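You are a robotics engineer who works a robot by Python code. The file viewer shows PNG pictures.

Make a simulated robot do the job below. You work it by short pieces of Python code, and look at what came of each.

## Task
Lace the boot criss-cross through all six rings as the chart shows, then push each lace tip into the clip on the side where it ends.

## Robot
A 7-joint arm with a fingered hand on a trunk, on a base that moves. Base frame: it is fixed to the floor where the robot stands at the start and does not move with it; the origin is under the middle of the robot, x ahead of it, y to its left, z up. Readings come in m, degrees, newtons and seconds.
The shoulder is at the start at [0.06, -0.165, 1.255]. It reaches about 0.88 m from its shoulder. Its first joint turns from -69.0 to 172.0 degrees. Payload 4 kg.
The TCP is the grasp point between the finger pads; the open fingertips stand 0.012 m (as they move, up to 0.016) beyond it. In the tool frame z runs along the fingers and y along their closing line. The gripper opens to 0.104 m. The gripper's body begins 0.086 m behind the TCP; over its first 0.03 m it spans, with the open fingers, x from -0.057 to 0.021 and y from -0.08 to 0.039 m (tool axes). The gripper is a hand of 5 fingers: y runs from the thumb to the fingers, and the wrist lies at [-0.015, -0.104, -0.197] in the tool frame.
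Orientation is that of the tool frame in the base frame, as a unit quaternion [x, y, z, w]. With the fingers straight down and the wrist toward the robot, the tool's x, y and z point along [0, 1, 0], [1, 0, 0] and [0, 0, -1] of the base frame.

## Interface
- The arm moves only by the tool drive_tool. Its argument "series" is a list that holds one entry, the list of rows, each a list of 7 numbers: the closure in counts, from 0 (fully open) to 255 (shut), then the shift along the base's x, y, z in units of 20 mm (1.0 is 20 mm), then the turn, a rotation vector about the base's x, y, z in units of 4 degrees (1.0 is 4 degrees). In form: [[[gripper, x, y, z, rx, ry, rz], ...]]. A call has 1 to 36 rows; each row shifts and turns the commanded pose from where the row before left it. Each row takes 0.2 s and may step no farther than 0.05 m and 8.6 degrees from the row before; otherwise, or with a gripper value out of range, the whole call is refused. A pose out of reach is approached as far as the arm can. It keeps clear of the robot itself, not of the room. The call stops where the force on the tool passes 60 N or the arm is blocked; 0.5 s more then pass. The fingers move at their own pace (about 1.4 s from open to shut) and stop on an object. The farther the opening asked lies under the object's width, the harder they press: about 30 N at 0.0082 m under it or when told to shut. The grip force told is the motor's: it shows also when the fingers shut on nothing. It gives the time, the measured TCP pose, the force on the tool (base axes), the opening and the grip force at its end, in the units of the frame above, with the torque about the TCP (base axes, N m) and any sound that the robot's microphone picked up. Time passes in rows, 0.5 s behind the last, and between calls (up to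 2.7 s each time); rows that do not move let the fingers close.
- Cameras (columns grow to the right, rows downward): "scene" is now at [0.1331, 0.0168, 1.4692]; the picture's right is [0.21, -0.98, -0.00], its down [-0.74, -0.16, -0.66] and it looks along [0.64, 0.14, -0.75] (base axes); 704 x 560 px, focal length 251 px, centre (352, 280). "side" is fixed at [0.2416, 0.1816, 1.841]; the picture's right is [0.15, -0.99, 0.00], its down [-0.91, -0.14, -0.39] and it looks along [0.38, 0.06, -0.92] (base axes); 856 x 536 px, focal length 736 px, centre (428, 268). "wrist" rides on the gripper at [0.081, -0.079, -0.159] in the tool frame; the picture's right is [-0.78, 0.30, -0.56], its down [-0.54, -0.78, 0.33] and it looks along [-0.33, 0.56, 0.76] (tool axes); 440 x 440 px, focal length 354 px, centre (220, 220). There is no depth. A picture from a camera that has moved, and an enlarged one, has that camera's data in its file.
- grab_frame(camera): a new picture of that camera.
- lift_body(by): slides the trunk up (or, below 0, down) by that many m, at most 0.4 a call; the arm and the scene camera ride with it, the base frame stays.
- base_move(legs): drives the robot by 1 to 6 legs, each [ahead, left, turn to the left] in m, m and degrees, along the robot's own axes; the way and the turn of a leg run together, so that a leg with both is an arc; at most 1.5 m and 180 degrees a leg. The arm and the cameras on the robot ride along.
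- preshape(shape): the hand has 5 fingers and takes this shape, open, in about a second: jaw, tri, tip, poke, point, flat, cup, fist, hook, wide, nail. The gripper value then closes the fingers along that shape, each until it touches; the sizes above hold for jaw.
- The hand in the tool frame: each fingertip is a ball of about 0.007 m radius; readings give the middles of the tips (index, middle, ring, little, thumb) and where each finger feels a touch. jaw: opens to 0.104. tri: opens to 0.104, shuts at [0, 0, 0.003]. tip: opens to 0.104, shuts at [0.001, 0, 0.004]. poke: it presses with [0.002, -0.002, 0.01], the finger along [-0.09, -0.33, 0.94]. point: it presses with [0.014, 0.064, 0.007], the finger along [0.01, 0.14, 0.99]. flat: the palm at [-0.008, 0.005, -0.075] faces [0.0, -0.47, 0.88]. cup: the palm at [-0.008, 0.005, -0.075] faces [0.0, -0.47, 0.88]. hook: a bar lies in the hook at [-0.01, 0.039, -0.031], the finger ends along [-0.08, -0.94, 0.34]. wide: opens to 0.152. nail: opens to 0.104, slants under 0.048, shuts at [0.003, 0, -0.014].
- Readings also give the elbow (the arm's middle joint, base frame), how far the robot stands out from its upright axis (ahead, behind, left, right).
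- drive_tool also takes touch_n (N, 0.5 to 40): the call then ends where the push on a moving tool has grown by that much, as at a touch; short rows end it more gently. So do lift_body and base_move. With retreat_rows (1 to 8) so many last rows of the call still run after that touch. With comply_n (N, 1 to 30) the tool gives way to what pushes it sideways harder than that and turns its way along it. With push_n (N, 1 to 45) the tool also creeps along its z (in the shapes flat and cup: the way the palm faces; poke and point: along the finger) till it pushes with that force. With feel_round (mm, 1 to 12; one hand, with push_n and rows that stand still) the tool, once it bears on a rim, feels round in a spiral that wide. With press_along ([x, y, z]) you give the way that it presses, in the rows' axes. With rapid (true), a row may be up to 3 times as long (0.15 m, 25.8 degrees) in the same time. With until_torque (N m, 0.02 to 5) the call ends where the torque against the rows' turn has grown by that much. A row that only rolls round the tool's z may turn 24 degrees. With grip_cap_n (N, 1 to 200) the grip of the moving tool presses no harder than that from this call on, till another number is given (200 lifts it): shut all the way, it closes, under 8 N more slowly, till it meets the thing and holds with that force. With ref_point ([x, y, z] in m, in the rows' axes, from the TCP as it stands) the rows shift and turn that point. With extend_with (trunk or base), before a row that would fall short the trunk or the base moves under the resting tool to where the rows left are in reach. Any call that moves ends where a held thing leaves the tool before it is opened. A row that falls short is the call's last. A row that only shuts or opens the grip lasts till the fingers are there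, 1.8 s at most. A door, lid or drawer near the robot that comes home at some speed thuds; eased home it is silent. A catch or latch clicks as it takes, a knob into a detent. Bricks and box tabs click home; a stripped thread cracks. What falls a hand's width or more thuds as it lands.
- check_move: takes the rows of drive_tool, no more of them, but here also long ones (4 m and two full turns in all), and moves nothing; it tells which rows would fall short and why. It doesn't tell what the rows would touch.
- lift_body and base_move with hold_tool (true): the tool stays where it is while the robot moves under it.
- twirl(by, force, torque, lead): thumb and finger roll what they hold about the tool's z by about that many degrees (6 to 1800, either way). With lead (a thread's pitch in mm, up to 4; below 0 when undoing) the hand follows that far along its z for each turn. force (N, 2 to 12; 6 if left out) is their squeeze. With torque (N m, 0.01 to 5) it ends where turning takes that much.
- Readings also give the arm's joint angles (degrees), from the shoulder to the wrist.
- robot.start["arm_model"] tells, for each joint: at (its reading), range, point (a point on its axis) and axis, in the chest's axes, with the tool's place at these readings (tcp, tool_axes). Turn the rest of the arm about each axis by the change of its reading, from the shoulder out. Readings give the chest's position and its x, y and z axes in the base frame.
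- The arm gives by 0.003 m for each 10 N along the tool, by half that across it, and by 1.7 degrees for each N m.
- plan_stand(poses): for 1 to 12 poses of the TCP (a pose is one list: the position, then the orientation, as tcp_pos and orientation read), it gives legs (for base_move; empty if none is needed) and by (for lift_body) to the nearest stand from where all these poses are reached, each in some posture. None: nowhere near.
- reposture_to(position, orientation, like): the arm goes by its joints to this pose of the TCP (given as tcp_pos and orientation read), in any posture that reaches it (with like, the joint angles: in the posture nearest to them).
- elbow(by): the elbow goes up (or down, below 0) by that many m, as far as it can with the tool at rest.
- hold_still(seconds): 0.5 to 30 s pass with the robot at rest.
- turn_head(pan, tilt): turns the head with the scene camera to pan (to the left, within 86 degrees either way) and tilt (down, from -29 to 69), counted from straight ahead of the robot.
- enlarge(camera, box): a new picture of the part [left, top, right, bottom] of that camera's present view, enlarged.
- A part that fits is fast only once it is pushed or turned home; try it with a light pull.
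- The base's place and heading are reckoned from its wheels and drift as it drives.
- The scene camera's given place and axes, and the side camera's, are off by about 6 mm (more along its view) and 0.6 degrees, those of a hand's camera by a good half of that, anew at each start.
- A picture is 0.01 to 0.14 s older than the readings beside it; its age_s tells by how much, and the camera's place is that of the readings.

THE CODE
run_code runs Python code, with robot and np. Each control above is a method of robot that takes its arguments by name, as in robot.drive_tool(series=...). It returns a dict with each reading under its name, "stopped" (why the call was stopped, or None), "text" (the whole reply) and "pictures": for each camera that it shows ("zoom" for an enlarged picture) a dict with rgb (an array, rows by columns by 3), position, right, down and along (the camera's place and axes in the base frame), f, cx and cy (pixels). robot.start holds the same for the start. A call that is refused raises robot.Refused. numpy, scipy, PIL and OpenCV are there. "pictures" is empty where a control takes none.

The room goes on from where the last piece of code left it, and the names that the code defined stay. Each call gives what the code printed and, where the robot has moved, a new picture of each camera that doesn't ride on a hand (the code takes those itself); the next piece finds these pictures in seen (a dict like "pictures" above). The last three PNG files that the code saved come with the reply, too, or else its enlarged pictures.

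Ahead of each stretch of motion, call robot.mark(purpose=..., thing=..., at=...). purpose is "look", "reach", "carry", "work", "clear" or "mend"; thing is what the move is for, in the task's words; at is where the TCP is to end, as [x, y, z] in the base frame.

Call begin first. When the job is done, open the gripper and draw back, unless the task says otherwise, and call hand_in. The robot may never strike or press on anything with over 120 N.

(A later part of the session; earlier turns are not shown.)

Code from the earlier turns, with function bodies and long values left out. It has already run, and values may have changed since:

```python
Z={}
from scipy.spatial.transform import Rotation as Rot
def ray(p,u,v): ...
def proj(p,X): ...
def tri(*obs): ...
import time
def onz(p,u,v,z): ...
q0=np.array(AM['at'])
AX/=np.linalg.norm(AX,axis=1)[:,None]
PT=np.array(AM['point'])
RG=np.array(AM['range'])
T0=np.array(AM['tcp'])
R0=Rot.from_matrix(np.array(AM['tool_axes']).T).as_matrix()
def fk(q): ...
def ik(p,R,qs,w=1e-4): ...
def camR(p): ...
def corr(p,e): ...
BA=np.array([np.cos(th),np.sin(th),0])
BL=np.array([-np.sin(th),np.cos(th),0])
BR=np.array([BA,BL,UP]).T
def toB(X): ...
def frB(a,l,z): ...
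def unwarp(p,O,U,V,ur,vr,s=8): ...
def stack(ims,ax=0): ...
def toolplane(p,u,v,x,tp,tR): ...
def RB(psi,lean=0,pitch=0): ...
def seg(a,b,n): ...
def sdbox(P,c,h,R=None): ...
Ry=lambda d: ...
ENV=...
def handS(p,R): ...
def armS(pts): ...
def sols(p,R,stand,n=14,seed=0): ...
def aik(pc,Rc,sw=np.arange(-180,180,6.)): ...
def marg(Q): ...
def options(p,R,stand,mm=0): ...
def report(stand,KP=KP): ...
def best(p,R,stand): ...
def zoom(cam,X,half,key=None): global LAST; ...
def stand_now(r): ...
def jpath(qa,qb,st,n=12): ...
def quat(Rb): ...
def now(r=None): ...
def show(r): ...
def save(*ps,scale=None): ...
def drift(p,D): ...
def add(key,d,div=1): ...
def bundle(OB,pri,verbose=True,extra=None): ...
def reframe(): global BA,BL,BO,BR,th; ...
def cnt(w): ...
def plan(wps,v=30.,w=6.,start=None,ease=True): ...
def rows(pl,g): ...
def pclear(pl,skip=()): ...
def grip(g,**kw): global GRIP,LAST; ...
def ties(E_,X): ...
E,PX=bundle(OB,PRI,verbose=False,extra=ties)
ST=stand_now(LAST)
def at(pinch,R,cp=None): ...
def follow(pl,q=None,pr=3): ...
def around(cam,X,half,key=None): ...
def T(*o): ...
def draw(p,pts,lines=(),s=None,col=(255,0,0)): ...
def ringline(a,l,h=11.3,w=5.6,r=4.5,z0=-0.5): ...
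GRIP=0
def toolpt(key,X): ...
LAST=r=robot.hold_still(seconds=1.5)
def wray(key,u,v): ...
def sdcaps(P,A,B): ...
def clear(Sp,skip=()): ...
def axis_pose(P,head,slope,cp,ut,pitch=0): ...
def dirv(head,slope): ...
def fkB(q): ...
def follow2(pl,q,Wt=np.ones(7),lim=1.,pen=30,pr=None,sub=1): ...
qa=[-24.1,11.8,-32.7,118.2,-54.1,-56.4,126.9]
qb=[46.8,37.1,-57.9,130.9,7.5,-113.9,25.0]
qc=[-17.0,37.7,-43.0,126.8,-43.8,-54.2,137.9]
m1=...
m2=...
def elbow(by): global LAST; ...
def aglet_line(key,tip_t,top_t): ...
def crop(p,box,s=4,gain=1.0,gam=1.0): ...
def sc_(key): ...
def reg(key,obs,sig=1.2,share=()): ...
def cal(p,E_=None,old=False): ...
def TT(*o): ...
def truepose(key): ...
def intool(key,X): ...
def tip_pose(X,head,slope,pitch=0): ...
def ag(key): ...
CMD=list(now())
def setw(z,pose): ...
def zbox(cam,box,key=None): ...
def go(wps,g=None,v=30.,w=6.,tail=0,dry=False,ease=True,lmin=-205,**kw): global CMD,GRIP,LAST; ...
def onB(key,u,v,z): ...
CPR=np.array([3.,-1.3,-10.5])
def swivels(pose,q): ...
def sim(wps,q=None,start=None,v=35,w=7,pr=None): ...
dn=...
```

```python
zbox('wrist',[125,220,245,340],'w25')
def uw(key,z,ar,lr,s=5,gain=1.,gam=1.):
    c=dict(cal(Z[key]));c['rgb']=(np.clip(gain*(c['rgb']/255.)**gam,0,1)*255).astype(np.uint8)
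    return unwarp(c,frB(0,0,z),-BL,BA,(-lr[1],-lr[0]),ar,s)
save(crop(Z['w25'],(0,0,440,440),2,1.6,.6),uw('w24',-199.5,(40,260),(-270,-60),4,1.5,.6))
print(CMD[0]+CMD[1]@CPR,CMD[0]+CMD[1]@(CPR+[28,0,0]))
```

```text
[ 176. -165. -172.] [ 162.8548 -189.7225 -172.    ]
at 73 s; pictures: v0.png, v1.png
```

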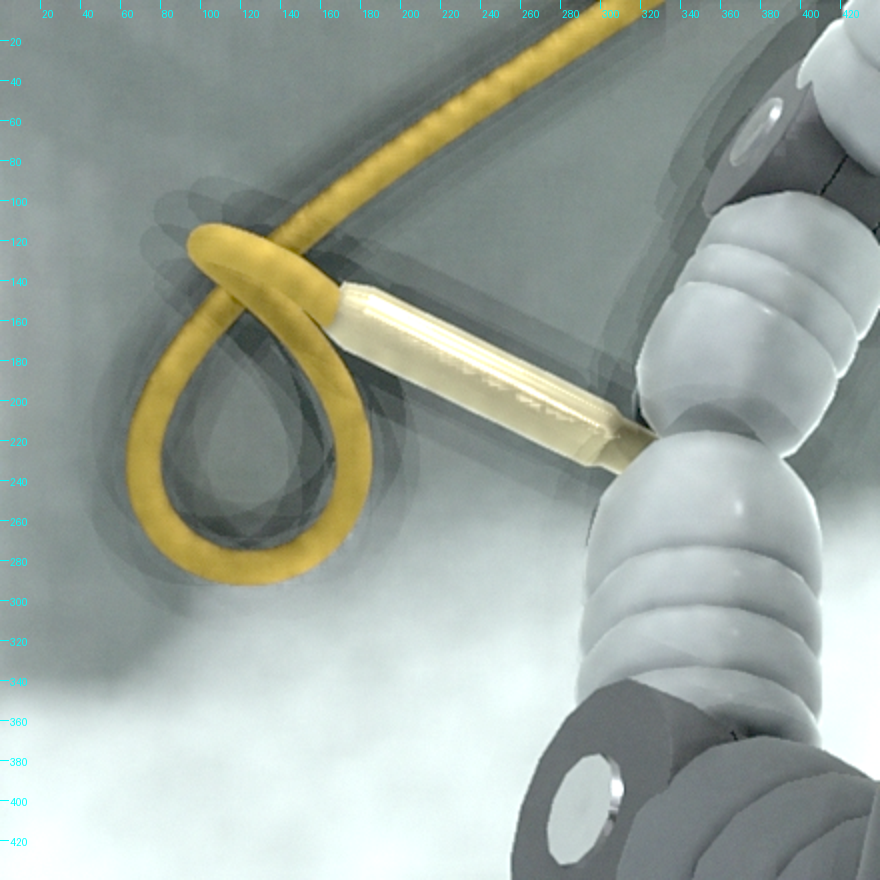

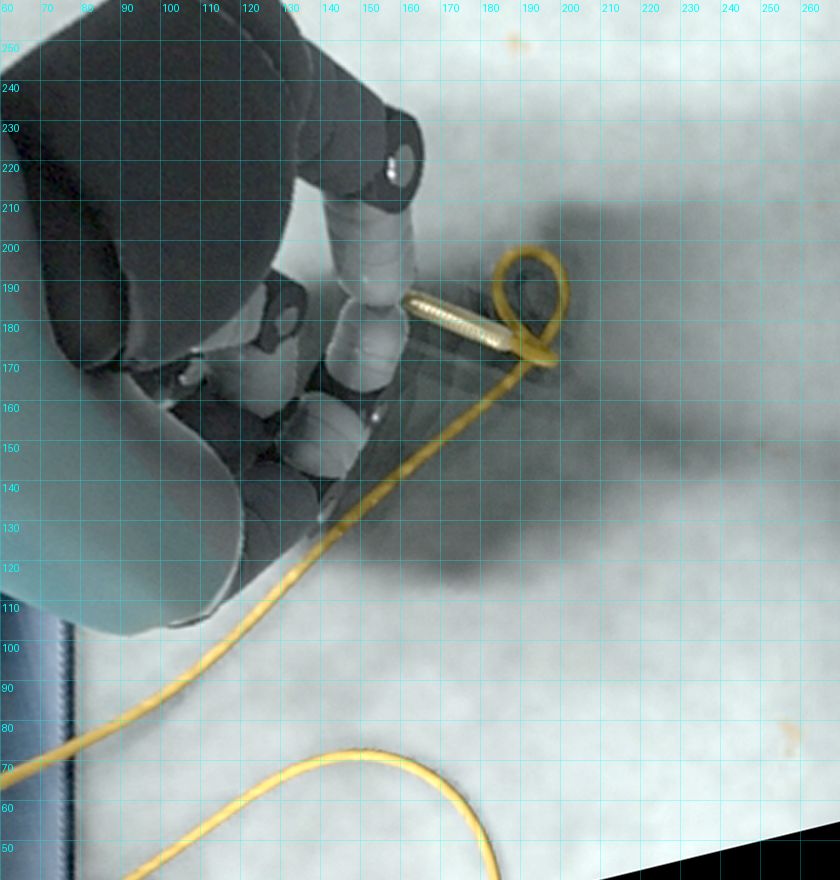

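```python
r=go([at((204,-151,-172),RB(160,0,-42),CPR)],v=10,w=4,tail=1)
zbox('wrist',[100,190,280,370],'w26')
save(crop(Z['w26'],(0,0,440,440),2,1.6,.6))
```

```text
rows 6 hand clearance ((5.3, 'table'), 4, 5) elbow l min -116 joint margin 12 arm (20.4, 'shaft')
t 75.1 stop None tcpB [ 210.4 -148.1 -179.7] F [-0.1, -0.1, 0.0] w 0.0001 gf 2.8 q [54.4, 26.8, -44.2, 38.0, 48.1, -76.0, -158.4] elbow [-155. -104.  106.] tips [0.0033, 0.0051, -0.0144] [0.003, -0.0079, -0.0153] chestz 1.2558
    touch: [[0.001, 0.001, -0.0083], -, -, -, [0.0017, -0.0029, -0.0093]]
    joints allow a turn about the tool's z of: [200.0, -100.0]
read-cmd [-0.36  2.13  0.93] [ 0.19  0.05 -0.3 ]
at 75 s; pictures: scene, side, v0.png
```

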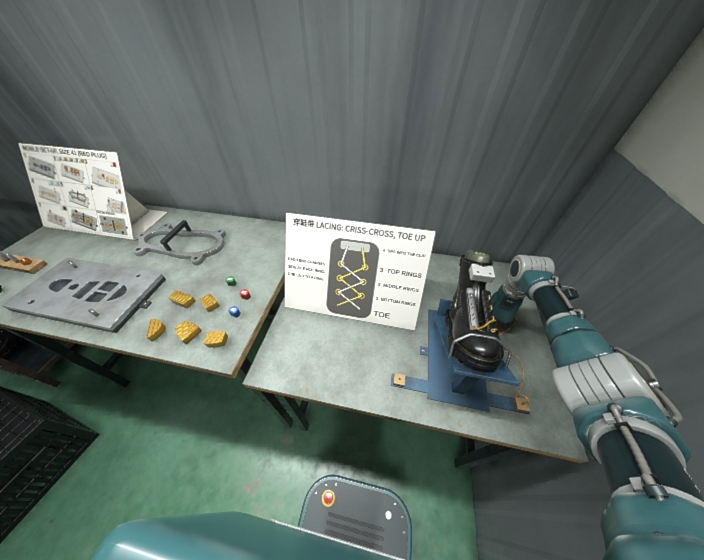

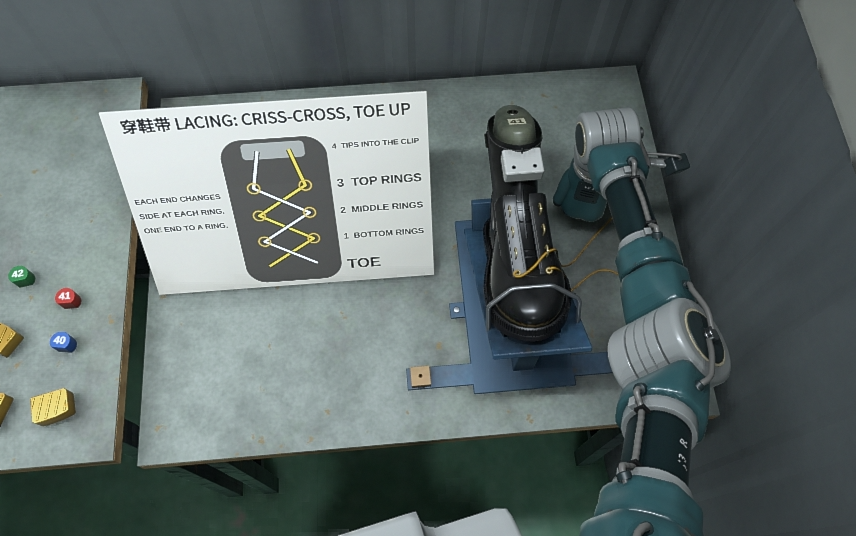

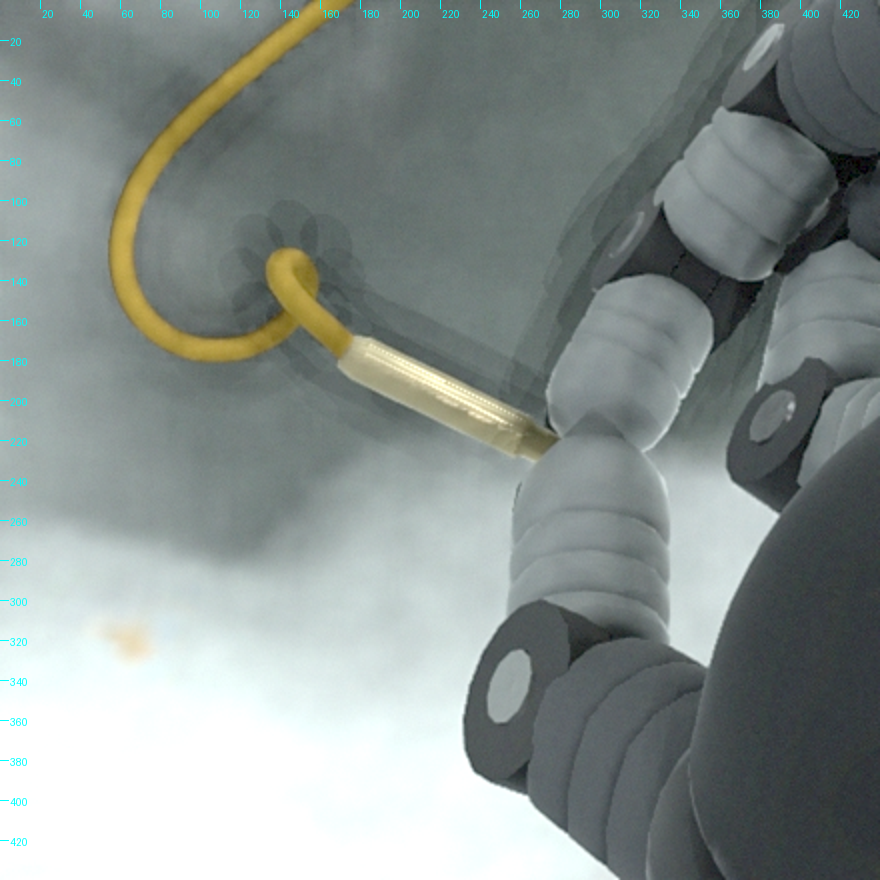

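```python
robot.mark(purpose="clear",thing="left lace tip",at=[float(x) for x in frB(*CMD[0])])
r=grip(cnt(13))
zbox('wrist',[60,150,320,410],'w27')
save(crop(Z['w27'],(0,0,440,440),2,1.6,.6),uw('w27',-199,(120,260),(-250,-100),5,1.5,.6))
```

```text
t 76.6 stop None tcpB [ 210.2 -148.2 -179.8] F [0.3, 0.4, -0.7] w 0.0132 gf 0.0 q [54.4, 26.8, -44.1, 38.0, 48.1, -76.0, -158.3] elbow [-155. -104.  106.] tips [0.0034, 0.0148, -0.0128] [0.0022, -0.0142, -0.015] chestz 1.2558
    mean force: [0.08, -0.03, 0.0]
    joints allow a turn about the tool's z of: [200.0, -100.0]
at 77 s; pictures: scene, side, v0.png, v1.png
```

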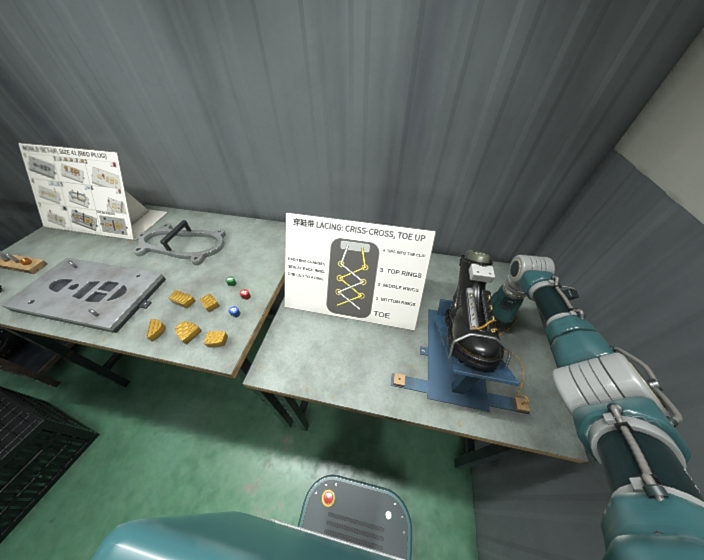

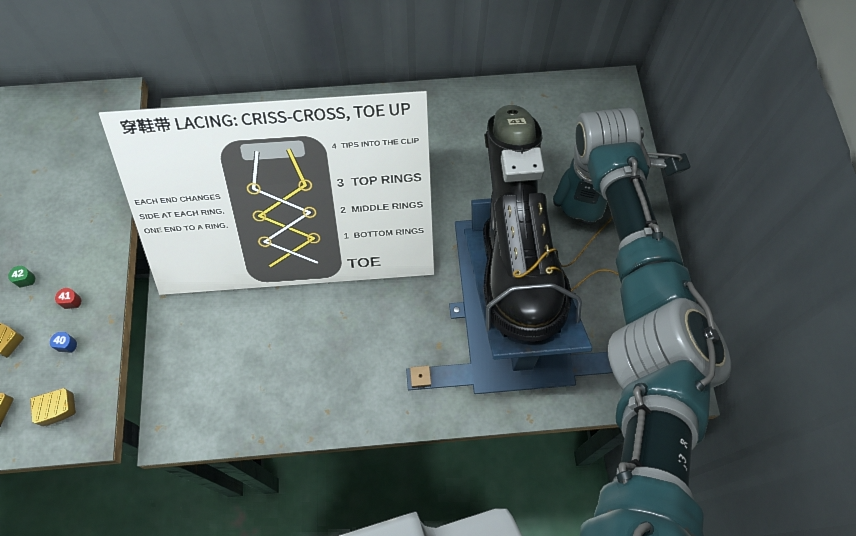

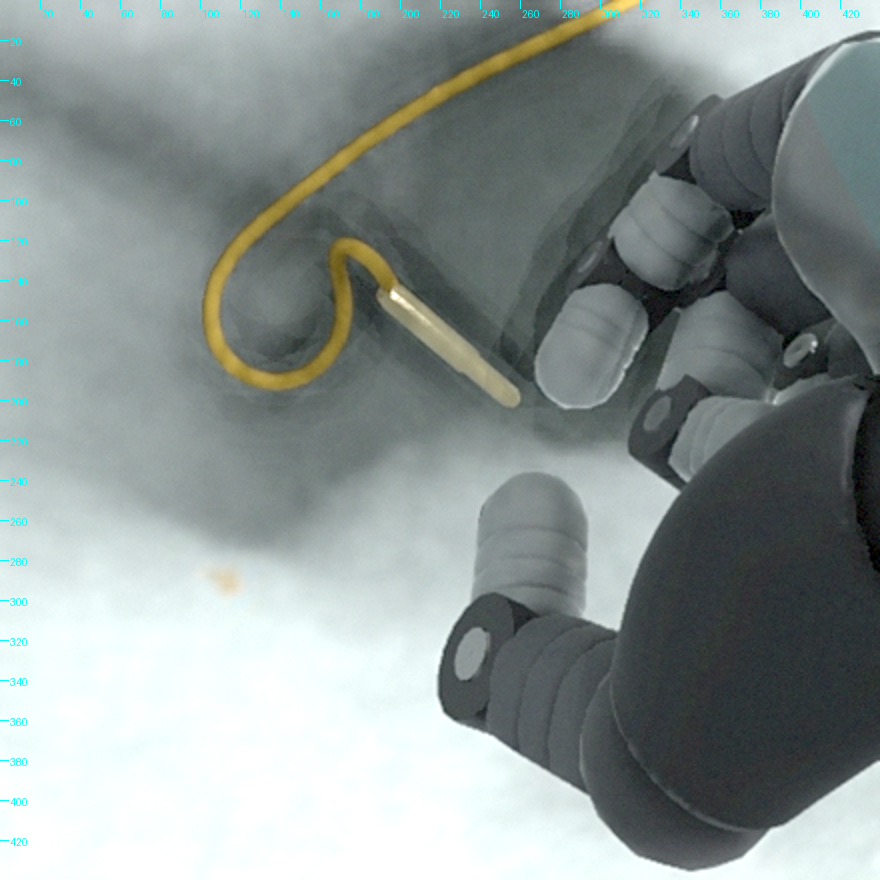

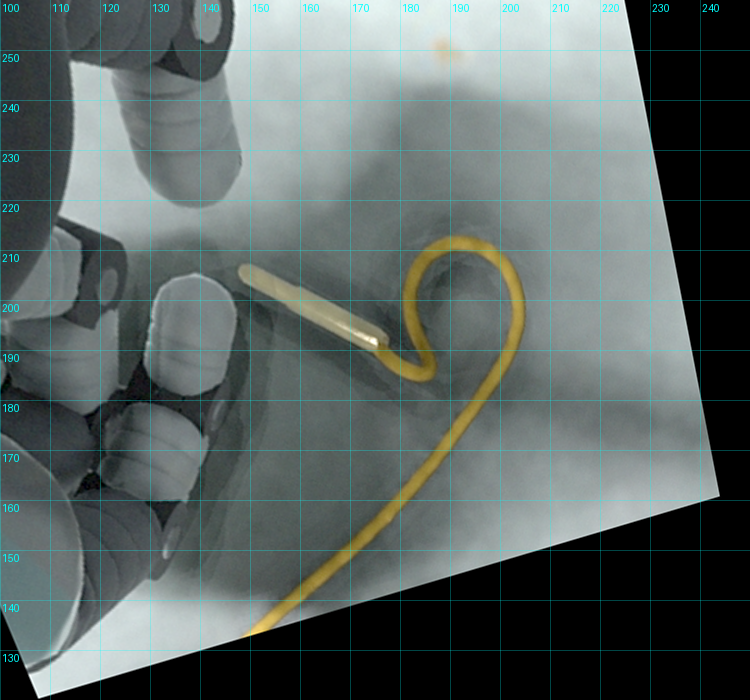

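```python
topR=toB(PX['topR']);print(topR)
CPB=np.array([3.3,-0.9,-13.4])
gp=topR+[0,0,-5]
for ps,ln in [(45,78),(55,78),(62,78)]:
    Rg=RB(ps,ln);pre=at(gp-22*Rg[:,2]+[0,0,0],Rg,CPB);print(ps,ln,clear(handS(*at(gp,Rg,CPB))))
    wp=[at((190,-160,-130),RB(150,0,-42),CPR),at((90,-165,-90),RB(105,15,-30),CPR),at((-20,-160,-100),RB(70,45,-12),CPR),at((-85,-145,-130),RB(ps,ln-6,0),CPR),pre]
    o,e=sim(wp,v=30,w=7,pr=4 if ps==55 else None)
```

```text
[ -74.5433 -150.7172 -162.2128]
45 78 (8.5, 'blkR')
n 21 hand ((13.7, 'blkR'), 20, 21) el l -228 marg 16 arm (23.9, 'shaft') maxstep 10 end [-36, 15, 10, 109, 42, 6, -106, -590, -51, -5, 30]
55 78 (8.5, 'blkR')
0 [ 207. -154. -166.] [  55.   27.  -44.   38.   48.  -77. -156.] m 16 el [-152. -108.  109.] (23.8, 'shaft')
4 [ 157. -165. -112.] [  48.   37.  -35.   61.   53.  -88. -128.] m 27 el [-198. -162.   99.] (52.7, 'wall')
8 [  84. -167.  -99.] [  29.   47.  -20.   84.   61.  -85. -102.] m 30 el [-282. -208.   75.] (6.8, 'wall')
12 [  11. -164. -103.] [ -8.  48.   7. 108.  61. -60. -90.] m 36 el [-429. -218.   47.] (-2.7, 'wall')
16 [ -52. -157. -114.] [ -33.   29.   20.  119.   56.  -31. -100.] m 25 el [-560. -133.   16.] (70.0, 'wall')
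20 [ -80. -146. -162.] [ -39.   36.    0.  106.   55.   17. -106.] m 27 el [-574. -161.   47.] (53.8, 'wall')
n 21 hand ((13.3, 'blkR'), 20, 21) el l -227 marg 16 arm (23.8, 'shaft') maxstep 16 end [-39, 36, 0, 106, 55, 17, -106, -574, -161, 47, 27]
62 78 (8.5, 'blkR')
n 20 hand ((13.2, 'blkR'), 19, 20) el l -228 marg -3 arm (23.9, 'shaft') maxstep 30 end [-27, -1, 35, 104, 99, -44, -175, -551, 35, -39, -3]
at 77 s; pictures: none, as the robot has not moved
```

```python
def jsim(qa,qb,n=15):
    hs=[];as_=[];el=[];ps=[]
    for t in np.linspace(0,1,n):
        p,R,pts=fkB(np.array(qa)+(np.array(qb)-np.array(qa))*t);hs.append(clear(handS(p,R)));as_.append(clear(armS(pts),('wall',)));el.append(pts[3,1]);ps.append(p)
    print('   joint path: hand',min(hs),'arm',min(as_),'el l',round(min(el)),'mid',np.round(ps[n//4]),np.round(ps[n//2]),np.round(ps[3*n//4]))
UTB=np.array([0.985,0,0.17]);TIPB=np.array([3.5,-1.7,-11.5])+26*UTB
hovB=axis_pose(np.array([25,20,5.])-6*dirv(70,20)+[0,0,8],70,20,TIPB,UTB)
o1,e1=sim([at((190,-160,-130),RB(150,0,-42),CPR),at((120,-155,-70),RB(115,10,-35),CPR)],v=30,w=7)
for ps in (40,52):
    Rg=RB(ps,78);pre=at(gp-25*Rg[:,2]+[0,0,12],Rg,CPB);gpose=at(gp,Rg,CPB)
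    Q,El,m,D=swivels(pre,[0]*5+[-1,0])
    for i in range(len(Q)):
        if -170<El[i,1]<10 and El[i,2]<120 and El[i,0]<-400 and m[i]>10:
            print(ps,np.round(Q[i]),np.round(El[i]));jsim(o1[-1,:7],Q[i])
            print('   ',end='');o,e=sim([gpose,(gpose[0]+[0,0,30],Rg),at((-50,-155,-60),RB(ps-12,60),CPB),at((-8,-125,15),RB(5,35),CPB),at((6,-75,38),RB(-14,18),CPB),at((11,-35,32),hovB[1],CPB),hovB],q=Q[i],start=pre,v=22,w=6)
```

```text
n 8 hand ((18.0, 'table'), 0, 8) el l -178 marg 16 arm (23.8, 'shaft') maxstep 8 end [44, 40, -30, 73, 54, -94, -111, -218, -178, 94, 21]
40 [-36.  34.  -7. 112. -81. -31.  29.] [-566. -148.   31.]
   joint path: hand (-27.9, 'plate') arm (-25.0, 'plate') el l -177 mid [  91. -209. -148.] [  34. -237. -178.] [ -25. -204. -163.]
   n 21 hand ((8.6, 'blkR'), 1, 21) el l -236 marg 0 arm (76.1, 'plate') maxstep 17 end [23, 22, -15, 125, -1, -115, 29, -271, -85, -12, 0]
40 [-36.  29.  -3. 112. -83. -26.  28.] [-576. -124.   21.]
   joint path: hand (-33.5, 'plate') arm (-30.5, 'plate') el l -177 mid [  98. -201. -148.] [  44. -225. -178.] [ -20. -196. -162.]
   n 21 hand ((8.6, 'blkR'), 1, 21) el l -228 marg 0 arm (74.4, 'plate') maxstep 17 end [23, 19, -13, 125, -3, -115, 26, -272, -72, -18, 0]
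40 [-37.  24.   1. 112. -84. -21.  26.] [-583. -100.   11.]
   joint path: hand (-39.2, 'plate') arm (-36.2, 'plate') el l -177 mid [ 105. -194. -148.] [  55. -214. -177.] [ -14. -189. -159.]
   n 21 hand ((8.6, 'blkR'), 1, 21) el l -220 marg 0 arm (73.2, 'plate') maxstep 18 end [22, 17, -12, 125, -5, -115, 23, -273, -60, -22, 0]
40 [-36.  19.   4. 112. -86. -16.  25.] [-588.  -74.    2.]
   joint path: hand (-44.9, 'plate') arm (-41.9, 'plate') el l -177 mid [ 113. -186. -146.] [  66. -202. -173.] [  -7. -182. -155.]
   n 21 hand ((8.6, 'blkR'), 1, 21) el l -215 marg 0 arm (72.8, 'plate') maxstep 19 end [22, 16, -11, 125, -6, -115, 22, -274, -56, -24, 0]
40 [-36.  14.   7. 112. -89. -11.  24.] [-591.  -48.   -6.]
   joint path: hand (-49.5, 'plate') arm (-46.5, 'plate') el l -177 mid [ 121. -179. -144.] [  78. -192. -168.] [  -1. -176. -149.]
   n 21 hand ((8.6, 'blkR'), 1, 21) el l -212 marg 0 arm (72.4, 'plate') maxstep 20 end [22, 15, -11, 125, -7, -115, 21, -274, -51, -26, 0]
40 [-35.  10.  11. 112. -92.  -6.  24.] [-590.  -22.  -13.]
   joint path: hand (-50.2, 'toe') arm (-47.2, 'toe') el l -177 mid [ 130. -172. -140.] [  90. -183. -160.] [   6. -171. -141.]
   n 21 hand ((8.6, 'blkR'), 1, 21) el l -210 marg 0 arm (72.2, 'plate') maxstep 21 end [22, 15, -11, 125, -7, -114, 21, -274, -49, -26, 1]
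40 [ -34.    5.   14.  112. -121.   -1.   51.] [-587.    5.  -19.]
   joint path: hand (-54.8, 'toe') arm (-51.8, 'toe') el l -177 mid [ 137. -184. -128.] [ 101. -197. -123.] [  16. -169. -106.]
   n 21 hand ((8.6, 'blkR'), 1, 21) el l -26 marg -20 arm (81.5, 'plate') maxstep 75 end [136, -23, 167, 125, -179, 16, 28, -181, 166, 486, -20]
52 [ -40.   36.   -1.  110. -107.  -19.   57.] [-577. -163.   51.]
   joint path: hand (-14.8, 'table') arm (0.7, 'plate') el l -177 mid [  93. -237. -140.] [  43. -278. -145.] [ -11. -222. -127.]
   n 23 hand ((8.6, 'blkR'), 1, 23) el l -205 marg -15 arm (98.2, 'plate') maxstep 254 end [-49, 146, 25, 125, -124, 58, -67, -185, -148, 446, 1]
52 [ -40.   31.    3.  110. -116.  -14.   63.] [-586. -140.   39.]
   joint path: hand (-14.3, 'table') arm (-5.0, 'plate') el l -177 mid [ 100. -235. -137.] [  54. -272. -135.] [  -4. -213. -117.]
   n 23 hand ((8.6, 'blkR'), 1, 23) el l -205 marg -15 arm (98.2, 'plate') maxstep 254 end [-49, 146, 25, 125, -124, 58, -67, -185, -148, 446, 1]
52 [ -40.   27.    6.  110. -133.  -10.   77.] [-593. -116.   27.]
   joint path: hand (-17.0, 'table') arm (-10.6, 'plate') el l -177 mid [ 107. -237. -130.] [  65. -270. -114.] [   4. -201.  -99.]
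   n 23 hand ((8.6, 'blkR'), 1, 23) el l -205 marg -15 arm (98.2, 'plate') maxstep 254 end [-49, 146, 25, 125, -124, 58, -67, -185, -148, 446, 1]
52 [-38.  17.  13. 110. 154.  -8. 145.] [-598.  -67.    6.]
   joint path: hand (-63.0, 'boot') arm (-21.2, 'plate') el l -177 mid [  70.    7. -138.] [ 31. 110. -66.] [ 20. -28. -56.]
   n 23 hand ((8.6, 'blkR'), 1, 23) el l -241 marg -17 arm (78.9, 'plate') maxstep 122 end [22, -22, 12, 125, 142, 99, 163, -274, 160, -13, 1]
at 77 s; pictures: none, as the robot has not moved
```

```python
def rodr(ax,ang):
    x,y,z=ax;c=np.cos(ang);s=np.sin(ang);C=1-c
    return np.array([[c+x*x*C,x*y*C-z*s,x*z*C+y*s],[y*x*C+z*s,c+y*y*C,y*z*C-x*s],[z*x*C-y*s,z*y*C+x*s,c+z*z*C]])
def fkf(q):
    R=np.eye(3);t=np.zeros(3);pts=np.zeros((7,3));axs=np.zeros((7,3));dq=np.radians(q-q0)
    for i in range(7):
        pts[i]=R@PT[i]+t;axs[i]=R@AX[i];Ri=rodr(AX[i],dq[i]);t=t+R@(PT[i]-Ri@PT[i]);R=R@Ri
    return R@T0+t,R@R0,pts,axs
def track(pl,q,sub=2,lam=0.01):
    a,l,z,h=ST;Rh=rodr([0,0,1],np.radians(h));c=np.array([a,l,z]);q=np.array(q,float);out=[];PTS=[]
    for p,R in zip(pl[0],pl[1]):
        pc=Rh.T@(p-c)/1000;Rc=Rh.T@R
        for it in range(5):
            x,Rx,pts,axs=fkf(q);M=Rc@Rx.T;e=np.r_[pc-x,0.3*0.5*np.array([M[2,1]-M[1,2],M[0,2]-M[2,0],M[1,0]-M[0,1]])]
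            if it>=2 and np.abs(e).max()<3e-4: break
            J=np.vstack([np.cross(axs,x-pts).T,0.3*axs.T]);g=0.5 if it==0 else 1
            for _ in range(2):
                dq=np.degrees(J.T@np.linalg.solve(J@J.T+lam**2*np.eye(6),g*e))
                bad=((q+dq>RG[:,1]-1)&(dq>0))|((q+dq<RG[:,0]+1)&(dq<0))
                if not bad.any(): break
                J=J*(~bad)
            q=q+dq
        P_=pts@Rh.T*1000+c;PTS.append(P_);out.append(np.r_[q,P_[3],marg(q),np.abs(e).max()*1000])
    return np.array(out),np.array(PTS)
for m_,s_,e_ in ((m1,qa,qb),(m2,qb,qc)): print(np.round(track(m_,s_)[0][-1]),e_)
def clear_many(Sp,skip=()):
    return min((sdbox(Sp[:,:3],*v)-Sp[:,3]).min() for k,v in ENV.items() if k not in skip)
def evalpath(wps,q,start,v=30,w=7,hskip=(0,0)):
    pl=plan(wps,v,w,start=start);o,P_=track(pl,q);n=len(o)
    hs=np.vstack([handS(p,R) for p,R in list(zip(pl[0],pl[1]))[hskip[0]:n-hskip[1]]])
    ts=np.linspace(0,1,6)[:,None,None];A_=np.concatenate([P_[:,1]+(P_[:,3]-P_[:,1])*ts,P_[:,3]+(P_[:,5]-P_[:,3])*ts]).reshape(-1,3)
    ac=clear_many(np.c_[A_,np.full(len(A_),55)],('wall',))
    L=np.linalg.norm(pl[2],axis=1).sum()+2*np.linalg.norm(pl[3],axis=1).sum()
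    return dict(hand=clear_many(hs),arm=ac,el=o[:,8].min(),m=o[:,10].min(),err=o[:,11].max(),step=np.abs(np.diff(o[:,:7],axis=0)).max(),L=L,q=o[-1,:7],elb=o[-1,7:10],n=n,o=o)
def pcost(d,hmin=15):
    return d['L']+12*max(0,hmin-d['hand'])+10*max(0,20-d['arm'])+8*max(0,-190-d['el'])+10*max(0,6-d['m'])+50*max(0,d['err']-1)+8*max(0,d['step']-13)
def brief(d): return {k:(np.round(v,0).tolist()) for k,v in d.items() if k!='o'}
def optimise(f,x0,sig,n=250,seed=0):
    rg=np.random.default_rng(seed);x=np.array(x0,float);c=f(x);sig=np.array(sig,float)
    for i in range(n):
        y=x+sig*rg.normal(size=len(x))*(rg.random(len(x))<0.35)*(1-0.8*i/n)
        cy=f(y)
        if cy<c:x,c=y,cy
    return x,c
def W(x,cp): return [at(r_[:3],RB(*r_[3:6]),cp) for r_ in np.reshape(x,(-1,6))]
def build(x):
    Rg=RB(x[0],78);pre=at(gp-24*Rg[:,2]+[0,0,6],Rg,CPB);gpose=at(gp,Rg,CPB)
    w1=[at((195,-155,-140),RB(155,0,-42),CPR)]+W(x[1:19],CPR)+[pre]
    w2=[gpose,(gpose[0]+[0,0,30],Rg)]+W(x[19:31],CPB)+[at((6,-72,38),RB(-14,18),CPB),at((11,-35,32),hovB[1],CPB),hovB]
    return w1,w2,pre
def f(x,pr=False):
    w1,w2,pre=build(x);d1=evalpath(w1,LAST['joint angles'],tuple(CMD),hskip=(1,1));d2=evalpath(w2,d1['q'],pre,hskip=(4,3))
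    if pr: print(brief(d1));print(brief(d2))
    return pcost(d1)+pcost(d2)
x0=[45, 90,-150,-80,105,15,-30, -20,-150,-90,70,45,-12, -85,-145,-125,48,70,0, -50,-155,-60,33,60,0, -8,-125,15,5,35,0]
t=time.time();print(f(np.array(x0,float),True),time.time()-t)
x,c=optimise(f,x0,[6]+[25,20,25,12,12,12]*3+[10,15,15,10,10,12]*2,400);print(c,np.round(x));f(x,True);print(time.time()-t)
```

```text
[  51.   39.  -63.  131.   11. -113.   30. -195. -166.  108.    2.    0.] [46.8, 37.1, -57.9, 130.9, 7.5, -113.9, 25.0]
[ -12.   41.  -49.  127.  -44.  -58.  143. -457. -176.   10.   17.    0.] [-17.0, 37.7, -43.0, 126.8, -43.8, -54.2, 137.9]
{'hand': 24.0, 'arm': 22.0, 'el': -232.0, 'm': 15.0, 'err': 0.0, 'step': 11.0, 'L': 635.0, 'q': [-36.0, 13.0, 11.0, 110.0, 33.0, 4.0, -98.0], 'elb': [-593.0, -44.0, -6.0], 'n': 21}
{'hand': 20.0, 'arm': 84.0, 'el': -59.0, 'm': 1.0, 'err': 0.0, 'step': 17.0, 'L': 531.0, 'q': [22.0, -22.0, 12.0, 125.0, -37.0, -99.0, -17.0], 'elb': [-274.0, 158.0, -14.0], 'n': 18}
1578.4558774782502 0.07652592658996582
1150.9831346541173 [  52.  138. -133. -156.  115.   15.  -15.    9. -148. -146.   54.   74.  -14.  -51. -141. -154.   52.   75.  -15.  -28. -143.  -87.   32.   45.    2.   10.
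 -104.   -2.   17.   21.    8.]
{'hand': 18.0, 'arm': 22.0, 'el': -190.0, 'm': 16.0, 'err': 0.0, 'step': 12.0, 'L': 604.0, 'q': [-39.0, 25.0, 7.0, 109.0, 33.0, 10.0, -90.0], 'elb': [-592.0, -107.0, 21.0], 'n': 24}
{'hand': 20.0, 'arm': 64.0, 'el': -120.0, 'm': 7.0, 'err': 0.0, 'step': 12.0, 'L': 547.0, 'q': [21.0, -16.0, 8.0, 125.0, -33.0, -103.0, -11.0], 'elb': [-276.0, 124.0, -27.0], 'n': 20}
23.138811588287354
at 77 s; pictures: none, as the robot has not moved
```

```python
ENV['hangR']=(np.array([40,-68,-130]),np.array([30,8,70]),None)
def build(x):
    Rg=RB(x[0],np.clip(x[31],68,80));pre=at(gp-24*Rg[:,2]+[0,0,6],Rg,CPB);gpose=at(gp,Rg,CPB)
    w1=[at((195,-155,-140),RB(155,0,-42),CPR)]+W(x[1:19],CPR)+[pre]
    w2=[gpose,(gpose[0]+[0,0,30],Rg)]+W(x[19:31],CPB)+[at((6,-72,38),RB(-14,18),CPB),at((11,-35,32),hovB[1],CPB),hovB]
    return w1,w2,pre
def f(x,pr=False):
    w1,w2,pre=build(x);d1=evalpath(w1,LAST['joint angles'],tuple(CMD),hskip=(1,1));d2=evalpath(w2,d1['q'],pre,hskip=(4,3))
    j6=max(d1['o'][:,5].max(),d2['o'][:,5].max())
    if pr: print(brief(d1));print(brief(d2),'j6max',j6)
    return pcost(d1)+pcost(d2)+15*max(0,j6+12)+3*max(0,d2['elb'][1]+90)*0.2
best_=None
for sd_,ps in ((0,60),(1,50),(2,66)):
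    x0=np.r_[x[:31],70];x0[0]=ps
    xx,c=optimise(f,x0,[5]+[25,20,25,12,12,12]*3+[10,15,15,10,10,12]*2+[2],600,sd_);print(c,np.round(xx));f(xx,True)
    if best_ is None or c<best_[0]: best_=(c,xx)
```

```text
1208.684250271739 [  33.  179. -152. -146.   66.   36.  -21.  -11. -176. -163.   50.   43.   -4.  -19. -182. -160.   47.   49.  -11.  -60. -160. -101.   27.   30.   20.    0.
 -104.   16.   -4.    1.    4.   68.]
{'hand': 22.0, 'arm': 22.0, 'el': -188.0, 'm': 16.0, 'err': 0.0, 'step': 11.0, 'L': 609.0, 'q': [-31.0, 1.0, 15.0, 117.0, -6.0, -15.0, -61.0], 'elb': [-571.0, 29.0, -29.0], 'n': 25}
{'hand': 35.0, 'arm': 92.0, 'el': -139.0, 'm': 1.0, 'err': 1.0, 'step': 12.0, 'L': 550.0, 'q': [27.0, 32.0, -24.0, 125.0, 10.0, -114.0, 41.0], 'elb': [-264.0, -139.0, 22.0], 'n': 21} j6max -13.422447381011734
1196.8945771804224 [  35.  176. -159. -139.  100.   22.  -30.   30. -157. -141.   50.   53.   -4.  -39. -157. -154.   46.   58.   -2.  -82. -151.  -78.   28.   37.    8.    2.
  -95.   -1.   -2.   18.   -4.   64.]
{'hand': 19.0, 'arm': 22.0, 'el': -186.0, 'm': 16.0, 'err': 0.0, 'step': 10.0, 'L': 577.0, 'q': [-31.0, 1.0, 17.0, 117.0, 6.0, -14.0, -73.0], 'elb': [-573.0, 28.0, -28.0], 'n': 22}
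{'hand': 26.0, 'arm': 74.0, 'el': -35.0, 'm': 6.0, 'err': 0.0, 'step': 10.0, 'L': 521.0, 'q': [20.0, -7.0, 3.0, 125.0, -27.0, -108.0, -3.0], 'elb': [-278.0, 74.0, -38.0], 'n': 18} j6max -12.797112023041137
1187.7031211769881 [  35.  159. -155. -154.   84.   46.  -32.   34. -157. -149.   56.   60.  -15.  -59. -140. -140.   38.   68.   -2.  -28. -167.  -73.   40.   52.    7.    7.
 -130.  -17.   12.   26.    2.   67.]
{'hand': 15.0, 'arm': 21.0, 'el': -178.0, 'm': 16.0, 'err': 0.0, 'step': 9.0, 'L': 557.0, 'q': [-31.0, 1.0, 17.0, 117.0, 6.0, -14.0, -73.0], 'elb': [-573.0, 26.0, -28.0], 'n': 20}
{'hand': 34.0, 'arm': 74.0, 'el': -92.0, 'm': 5.0, 'err': 0.0, 'step': 10.0, 'L': 534.0, 'q': [20.0, -5.0, 1.0, 125.0, -25.0, -108.0, -1.0], 'elb': [-278.0, 63.0, -39.0], 'n': 18} j6max -12.724496150622716
at 77 s; pictures: none, as the robot has not moved
```

```python
ENV['tipB']=(np.array([-66,-147,-175]),np.array([11,7,27]),None)
def build(x):
    Rg=RB(x[0],np.clip(x[31],68,80));pre=at(gp-26*Rg[:,2]+[0,0,4],Rg,CPB);gpose=at(gp,Rg,CPB)
    w1=[at((195,-155,-140),RB(155,0,-42),CPR)]+W(x[1:19],CPR)+[pre]
    w2=[gpose,(gpose[0]+[0,0,30],Rg)]+W(x[19:31],CPB)+[at((6,-72,38),RB(-14,18),CPB),at((11,-35,32),hovB[1],CPB),hovB]
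    return w1,w2,pre
def f(x,pr=False):
    w1,w2,pre=build(x);d1=evalpath(w1,LAST['joint angles'],tuple(CMD),v=22,hskip=(1,2))
    tb=ENV.pop('tipB');d2=evalpath(w2,d1['q'],pre,hskip=(4,3));ENV['tipB']=tb
    j6=max(d1['o'][:,5].max(),d2['o'][:,5].max())
    if pr: print(brief(d1));print(brief(d2),'j6max',j6)
    return pcost(d1,13)+pcost(d2)+10*max(0,j6+10)+3*max(0,d2['elb'][1]+90)*0.2
x0=best_[1].copy();x0[13:16]=[-75,-135,-118];x0[9]=-125
xx,c=optimise(f,x0,[4]+[20,15,15,10,10,10]*3+[10,15,15,10,10,12]*2+[2],900,5);print(c,np.round(xx));f(xx,True)
w1,w2,pre=build(xx)
pl=plan(w1,22,7,start=tuple(CMD));o,_=track(pl,LAST['joint angles'])
for p_,R_,x_ in list(zip(pl[0],pl[1],o))[::2]: print(np.round(p_+R_@CPR),np.round(x_[:10]),clear(handS(p_,R_)))
print(robot.check_move(series=[rows(pl,GRIP)])['text'])
```

```text
1175.5486659285646 [  39.  158. -163. -150.   77.   44.  -37.   13. -164. -120.   50.   59.  -16.  -63. -130. -127.   40.   66.   -0.  -43. -148.  -79.   28.   50.    7.  -10.
 -111.  -24.   13.   27.    8.   56.]
{'hand': 13.0, 'arm': 21.0, 'el': -187.0, 'm': 15.0, 'err': 0.0, 'step': 7.0, 'L': 577.0, 'q': [-34.0, 9.0, 13.0, 116.0, -4.0, -12.0, -57.0], 'elb': [-585.0, -18.0, -16.0], 'n': 24}
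{'hand': 17.0, 'arm': 74.0, 'el': -53.0, 'm': 6.0, 'err': 0.0, 'step': 10.0, 'L': 502.0, 'q': [20.0, -6.0, 2.0, 125.0, -26.0, -108.0, -2.0], 'elb': [-278.0, 71.0, -38.0], 'n': 17} j6max -11.088131010441648
[ 201. -152. -160.] [  55.   27.  -44.   38.   48.  -77. -157. -152. -107.  108.] (17.3, 'table')
[ 191. -156. -140.] [  52.   31.  -42.   48.   48.  -79. -147. -170. -129.  102.] (27.3, 'shaft')
[ 183. -159. -143.] [  46.   34.  -37.   57.   49.  -74. -134. -197. -147.   85.] (32.8, 'table')
[ 177. -161. -146.] [  40.   36.  -33.   63.   48.  -68. -121. -222. -159.   69.] (29.6, 'table')
[ 169. -163. -149.] [  34.   38.  -28.   70.   44.  -62. -108. -248. -165.   54.] (27.9, 'table')
[ 157. -163. -150.] [  27.   38.  -24.   76.   38.  -56.  -93. -275. -168.   38.] (21.6, 'hangR')
[ 126. -164. -143.] [  17.   40.  -18.   87.   33.  -52.  -83. -320. -179.   26.] (18.5, 'hangR')
[  78. -164. -130.] [   3.   42.  -10.   99.   26.  -48.  -71. -380. -187.   18.] (19.2, 'hangR')
[  28. -164. -121.] [ -11.   39.   -0.  110.   18.  -44.  -63. -444. -175.    7.] (19.8, 'plate')
[ -14. -155. -121.] [ -21.   30.    7.  116.   10.  -36.  -58. -503. -133.   -9.] (14.2, 'plate')
[ -54. -132. -125.] [ -29.   17.   11.  120.    1.  -25.  -56. -555.  -64.  -20.] (13.5, 'plate')
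[ -82. -132. -145.] [ -34.   10.   13.  118.   -3.  -15.  -57. -582.  -25.  -17.] (8.3, 'tipB')
every row is in reach
fingertips at the last pose, as now bent (base frame): [[0.566, -0.033, 0.83], [0.533, -0.031, 0.852], [0.53, -0.033, 0.871], [0.528, -0.032, 0.884], [0.548, -0.055, 0.831]]
at 79 s; pictures: scene, side
```

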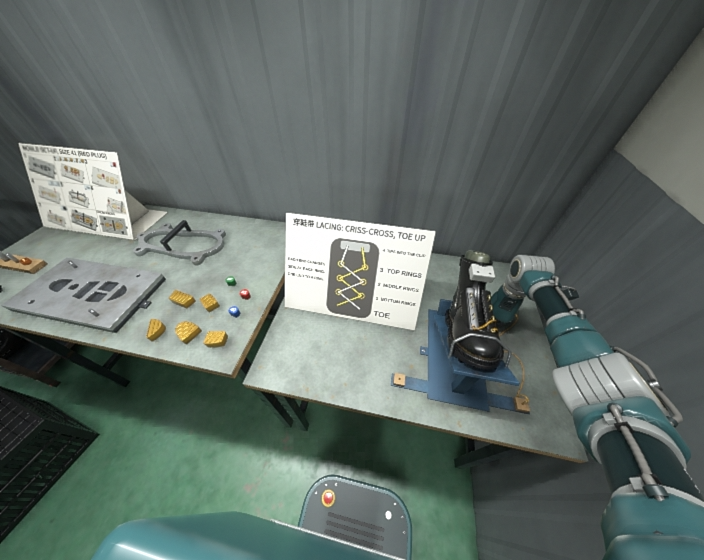

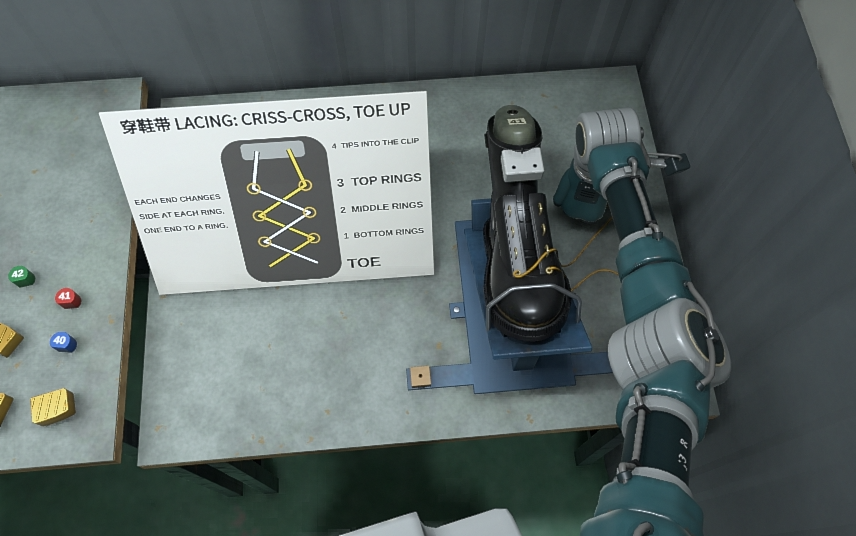

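```python
def go(wps,g=None,v=30.,w=6.,tail=0,dry=False,ease=True,lmin=-205,hmin=-1.5,**kw):
    global LAST,GRIP,CMD
    pl=plan(wps,v,w,start=tuple(CMD),ease=ease);g=GRIP if g is None else g
    rw=rows(pl,g);rw+=[[rw[-1][0],0,0,0,0,0,0]]*tail
    o,P_=track(pl,LAST['joint angles'])
    ac=min(clear(armS(x),('wall',)) for x in P_[::2]);hc=pclear(pl)
    print('rows',len(rw),'hand',hc,'elbow l min',round(o[:,8].min()),'joint margin',round(o[:,10].min()),'err',round(o[:,11].max(),1),'arm',ac,'end',np.round(o[-1,:10]))
    if dry:
        print(robot.check_move(series=[rw[:36]])['text'].split('fingertips')[0]);return pl
    assert o[:,8].min()>lmin and o[:,11].max()<3 and hc[0][0]>hmin,'elbow/reach/clearance'
    for i in range(0,len(rw),36):
        LAST=robot.drive_tool(series=[rw[i:i+36]],**kw)
        if LAST['stopped']: break
    GRIP=rw[-1][0];show(LAST)
    p,R=now();print('read-cmd',np.round(p-pl[0][-1],2),np.round(Rot.from_matrix(R@pl[1][-1].T).as_rotvec(degrees=True),2))
    if LAST['stopped'] or 'push_n' in kw or np.linalg.norm(p-pl[0][-1])>6: CMD=[p,R];print('CMD reset to reading')
    else: CMD=[pl[0][-1].copy(),pl[1][-1].copy()]
    return LAST
Rg=pre[1]
robot.mark(purpose="reach",thing="right lace tip",at=[float(x) for x in frB(*at(gp,Rg,CPB)[0])])
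r=go(w1,v=22,w=7,tail=1)
save(around('side',gp,71,'s28'),around('scene',gp,35,'c28'),zbox('wrist',[130,220,300,390],'w28'))
```

```text
rows 25 hand ((8.2, 'tipB'), 23, 24) elbow l min -187 joint margin 15 err 0.3 arm (22.7, 'shaft') end [ -34.    9.   13.  116.   -4.  -12.  -57. -585.  -18.  -16.]
t 84.4 stop None tcpB [ -80.5 -139.8 -153.6] F [-0.3, 0.6, -0.2] w 0.0133 gf 0.1 q [-34.2, 7.8, 13.2, 116.7, -4.3, -12.0, -57.6] elbow [-584.  -12.  -16.] tips [0.0034, 0.0148, -0.0128] [0.0022, -0.0142, -0.015] chestz 1.2566
    joints allow a turn about the tool's z of: [30.0, -130.0]
read-cmd [-0.13  2.19  1.79] [ 0.   -0.36 -0.22]
at 84 s; pictures: scene, side, v0.png, v1.png, v2.png
```

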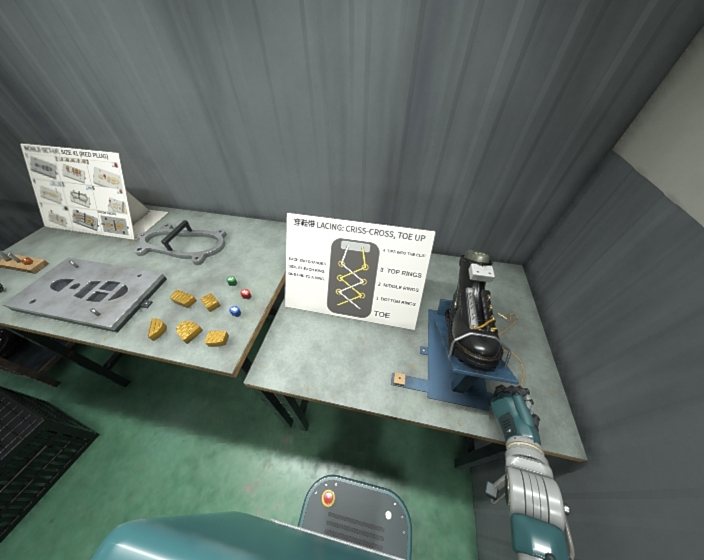

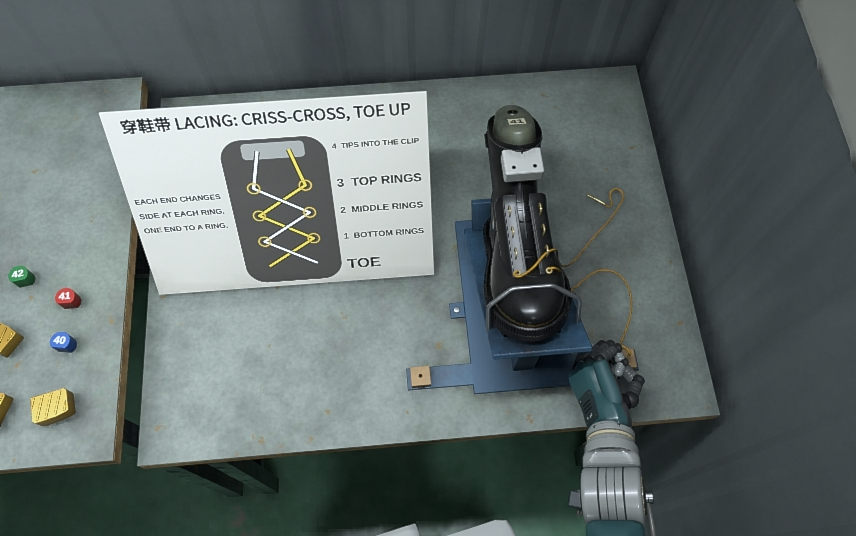

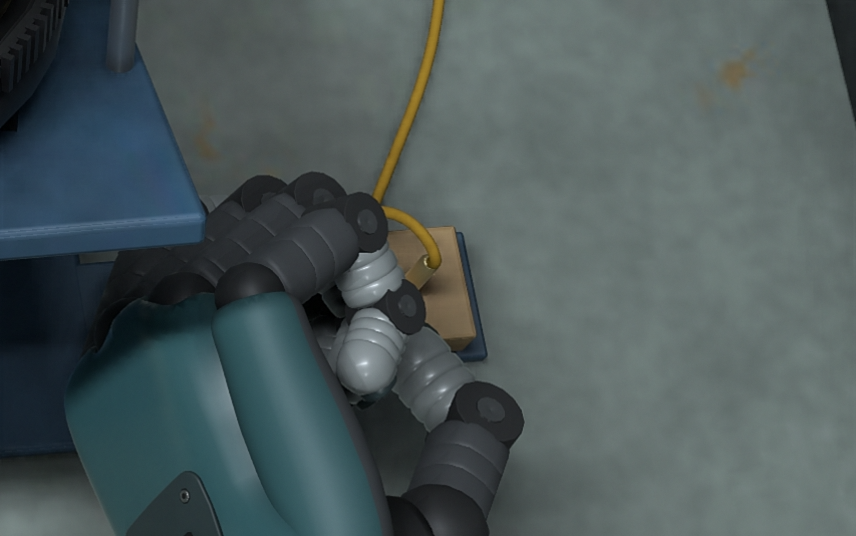

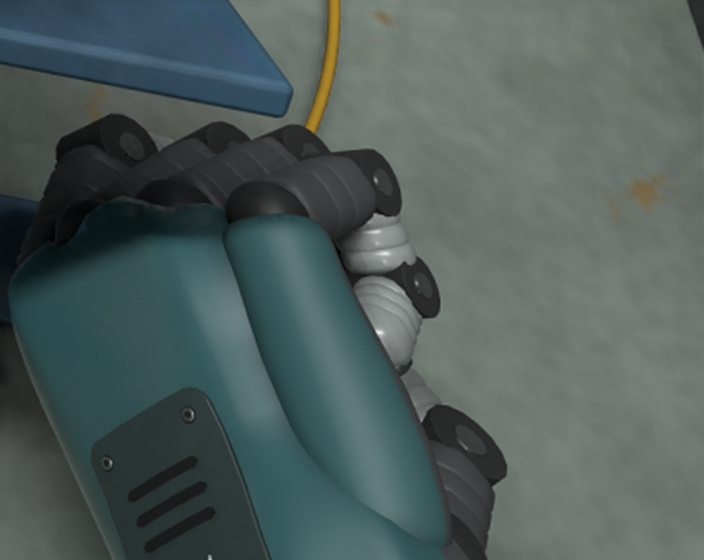

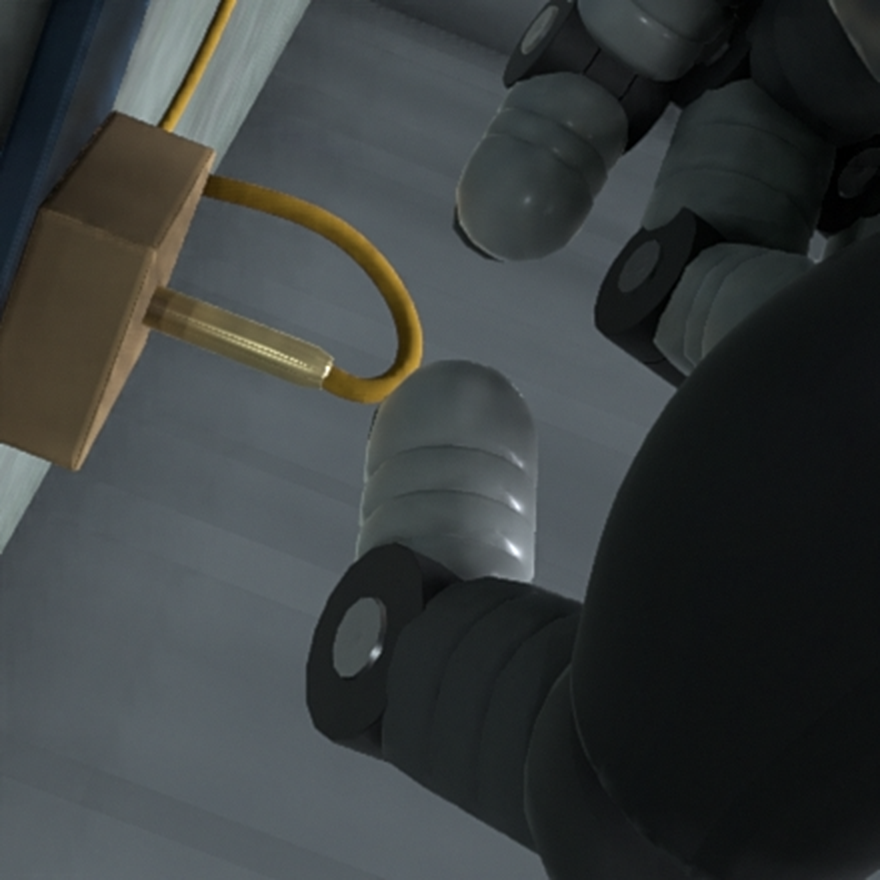

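```python
hR=toB(PX['holeR']);print(hR,toB(PX['bLfl'])-toB(PX['holeL']),toB(PX['bLbr'])-toB(PX['holeL']),toB(PX['bRfl']),toB(PX['bRfr']))
reg('w28',[(hR+[-13.8,13.8,0],(152,250)),(hR+[13.8,13.8,0],(214,150)),(hR+[-13.8,-13.8,0],(77,469)),(topR,(328,372)),(hR+[-13.8,13.8,-13],(43,208))],sig=2.5)
t_=TT(('w28',328,372),('s28',431,261));print(t_,intool('w28',t_[0]))
p,R=truepose('w28')
for y in (-9,-10.5): print('thumb IP cap predicted',proj(cal(Z['s28']),frB(*(p+R@[y,-37.0,-21.5]))),'seen (489,410)')
print(wray('w28',359,636),[np.round(o+d*(9.5-o[0])/d[0],1) for o,d in [wray('w28',359,636)]] if 0 else '')
o,d=ray(cal(Z['w28']),359/2,636/2);o=R.T@(toB(o)-p);d=R.T@BR.T@d;print([np.round(o+d*(x_-o[0])/d[0],1) for x_ in (8.5,9.5,10.5)])
```

```text
[ -74.224  -150.8444 -183.3936] [-13.3513  13.8274  -1.6084] [ 14.0133 -14.0347  -0.5957] [ -88.2191 -136.2624 -183.0228] [ -88.2685 -164.5582 -183.5316]
w28 shift [-0.05  1.27  2.69] res [ 5.4  1.7  2.4  2.  -0.8 -1.2 -3.   1.5 -3.9 -3.6]
(array([ -74.4, -150.6, -161.9]), [0.0001, 0.0001]) [ 4.1918 -1.4669 14.0678]
thumb IP cap predicted [498.7796 419.3186] seen (489,410)
thumb IP cap predicted [502.0064 416.1428] seen (489,410)
(array([  81.9521,  -77.8212, -166.6232]), array([-0.4514,  0.2535,  0.8555])) 
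[array([  8.5, -36.1, -21.5]), array([  9.5, -36.7, -23.4]), array([ 10.5, -37.3, -25.3])]
at 84 s; pictures: none, as the robot has not moved
```

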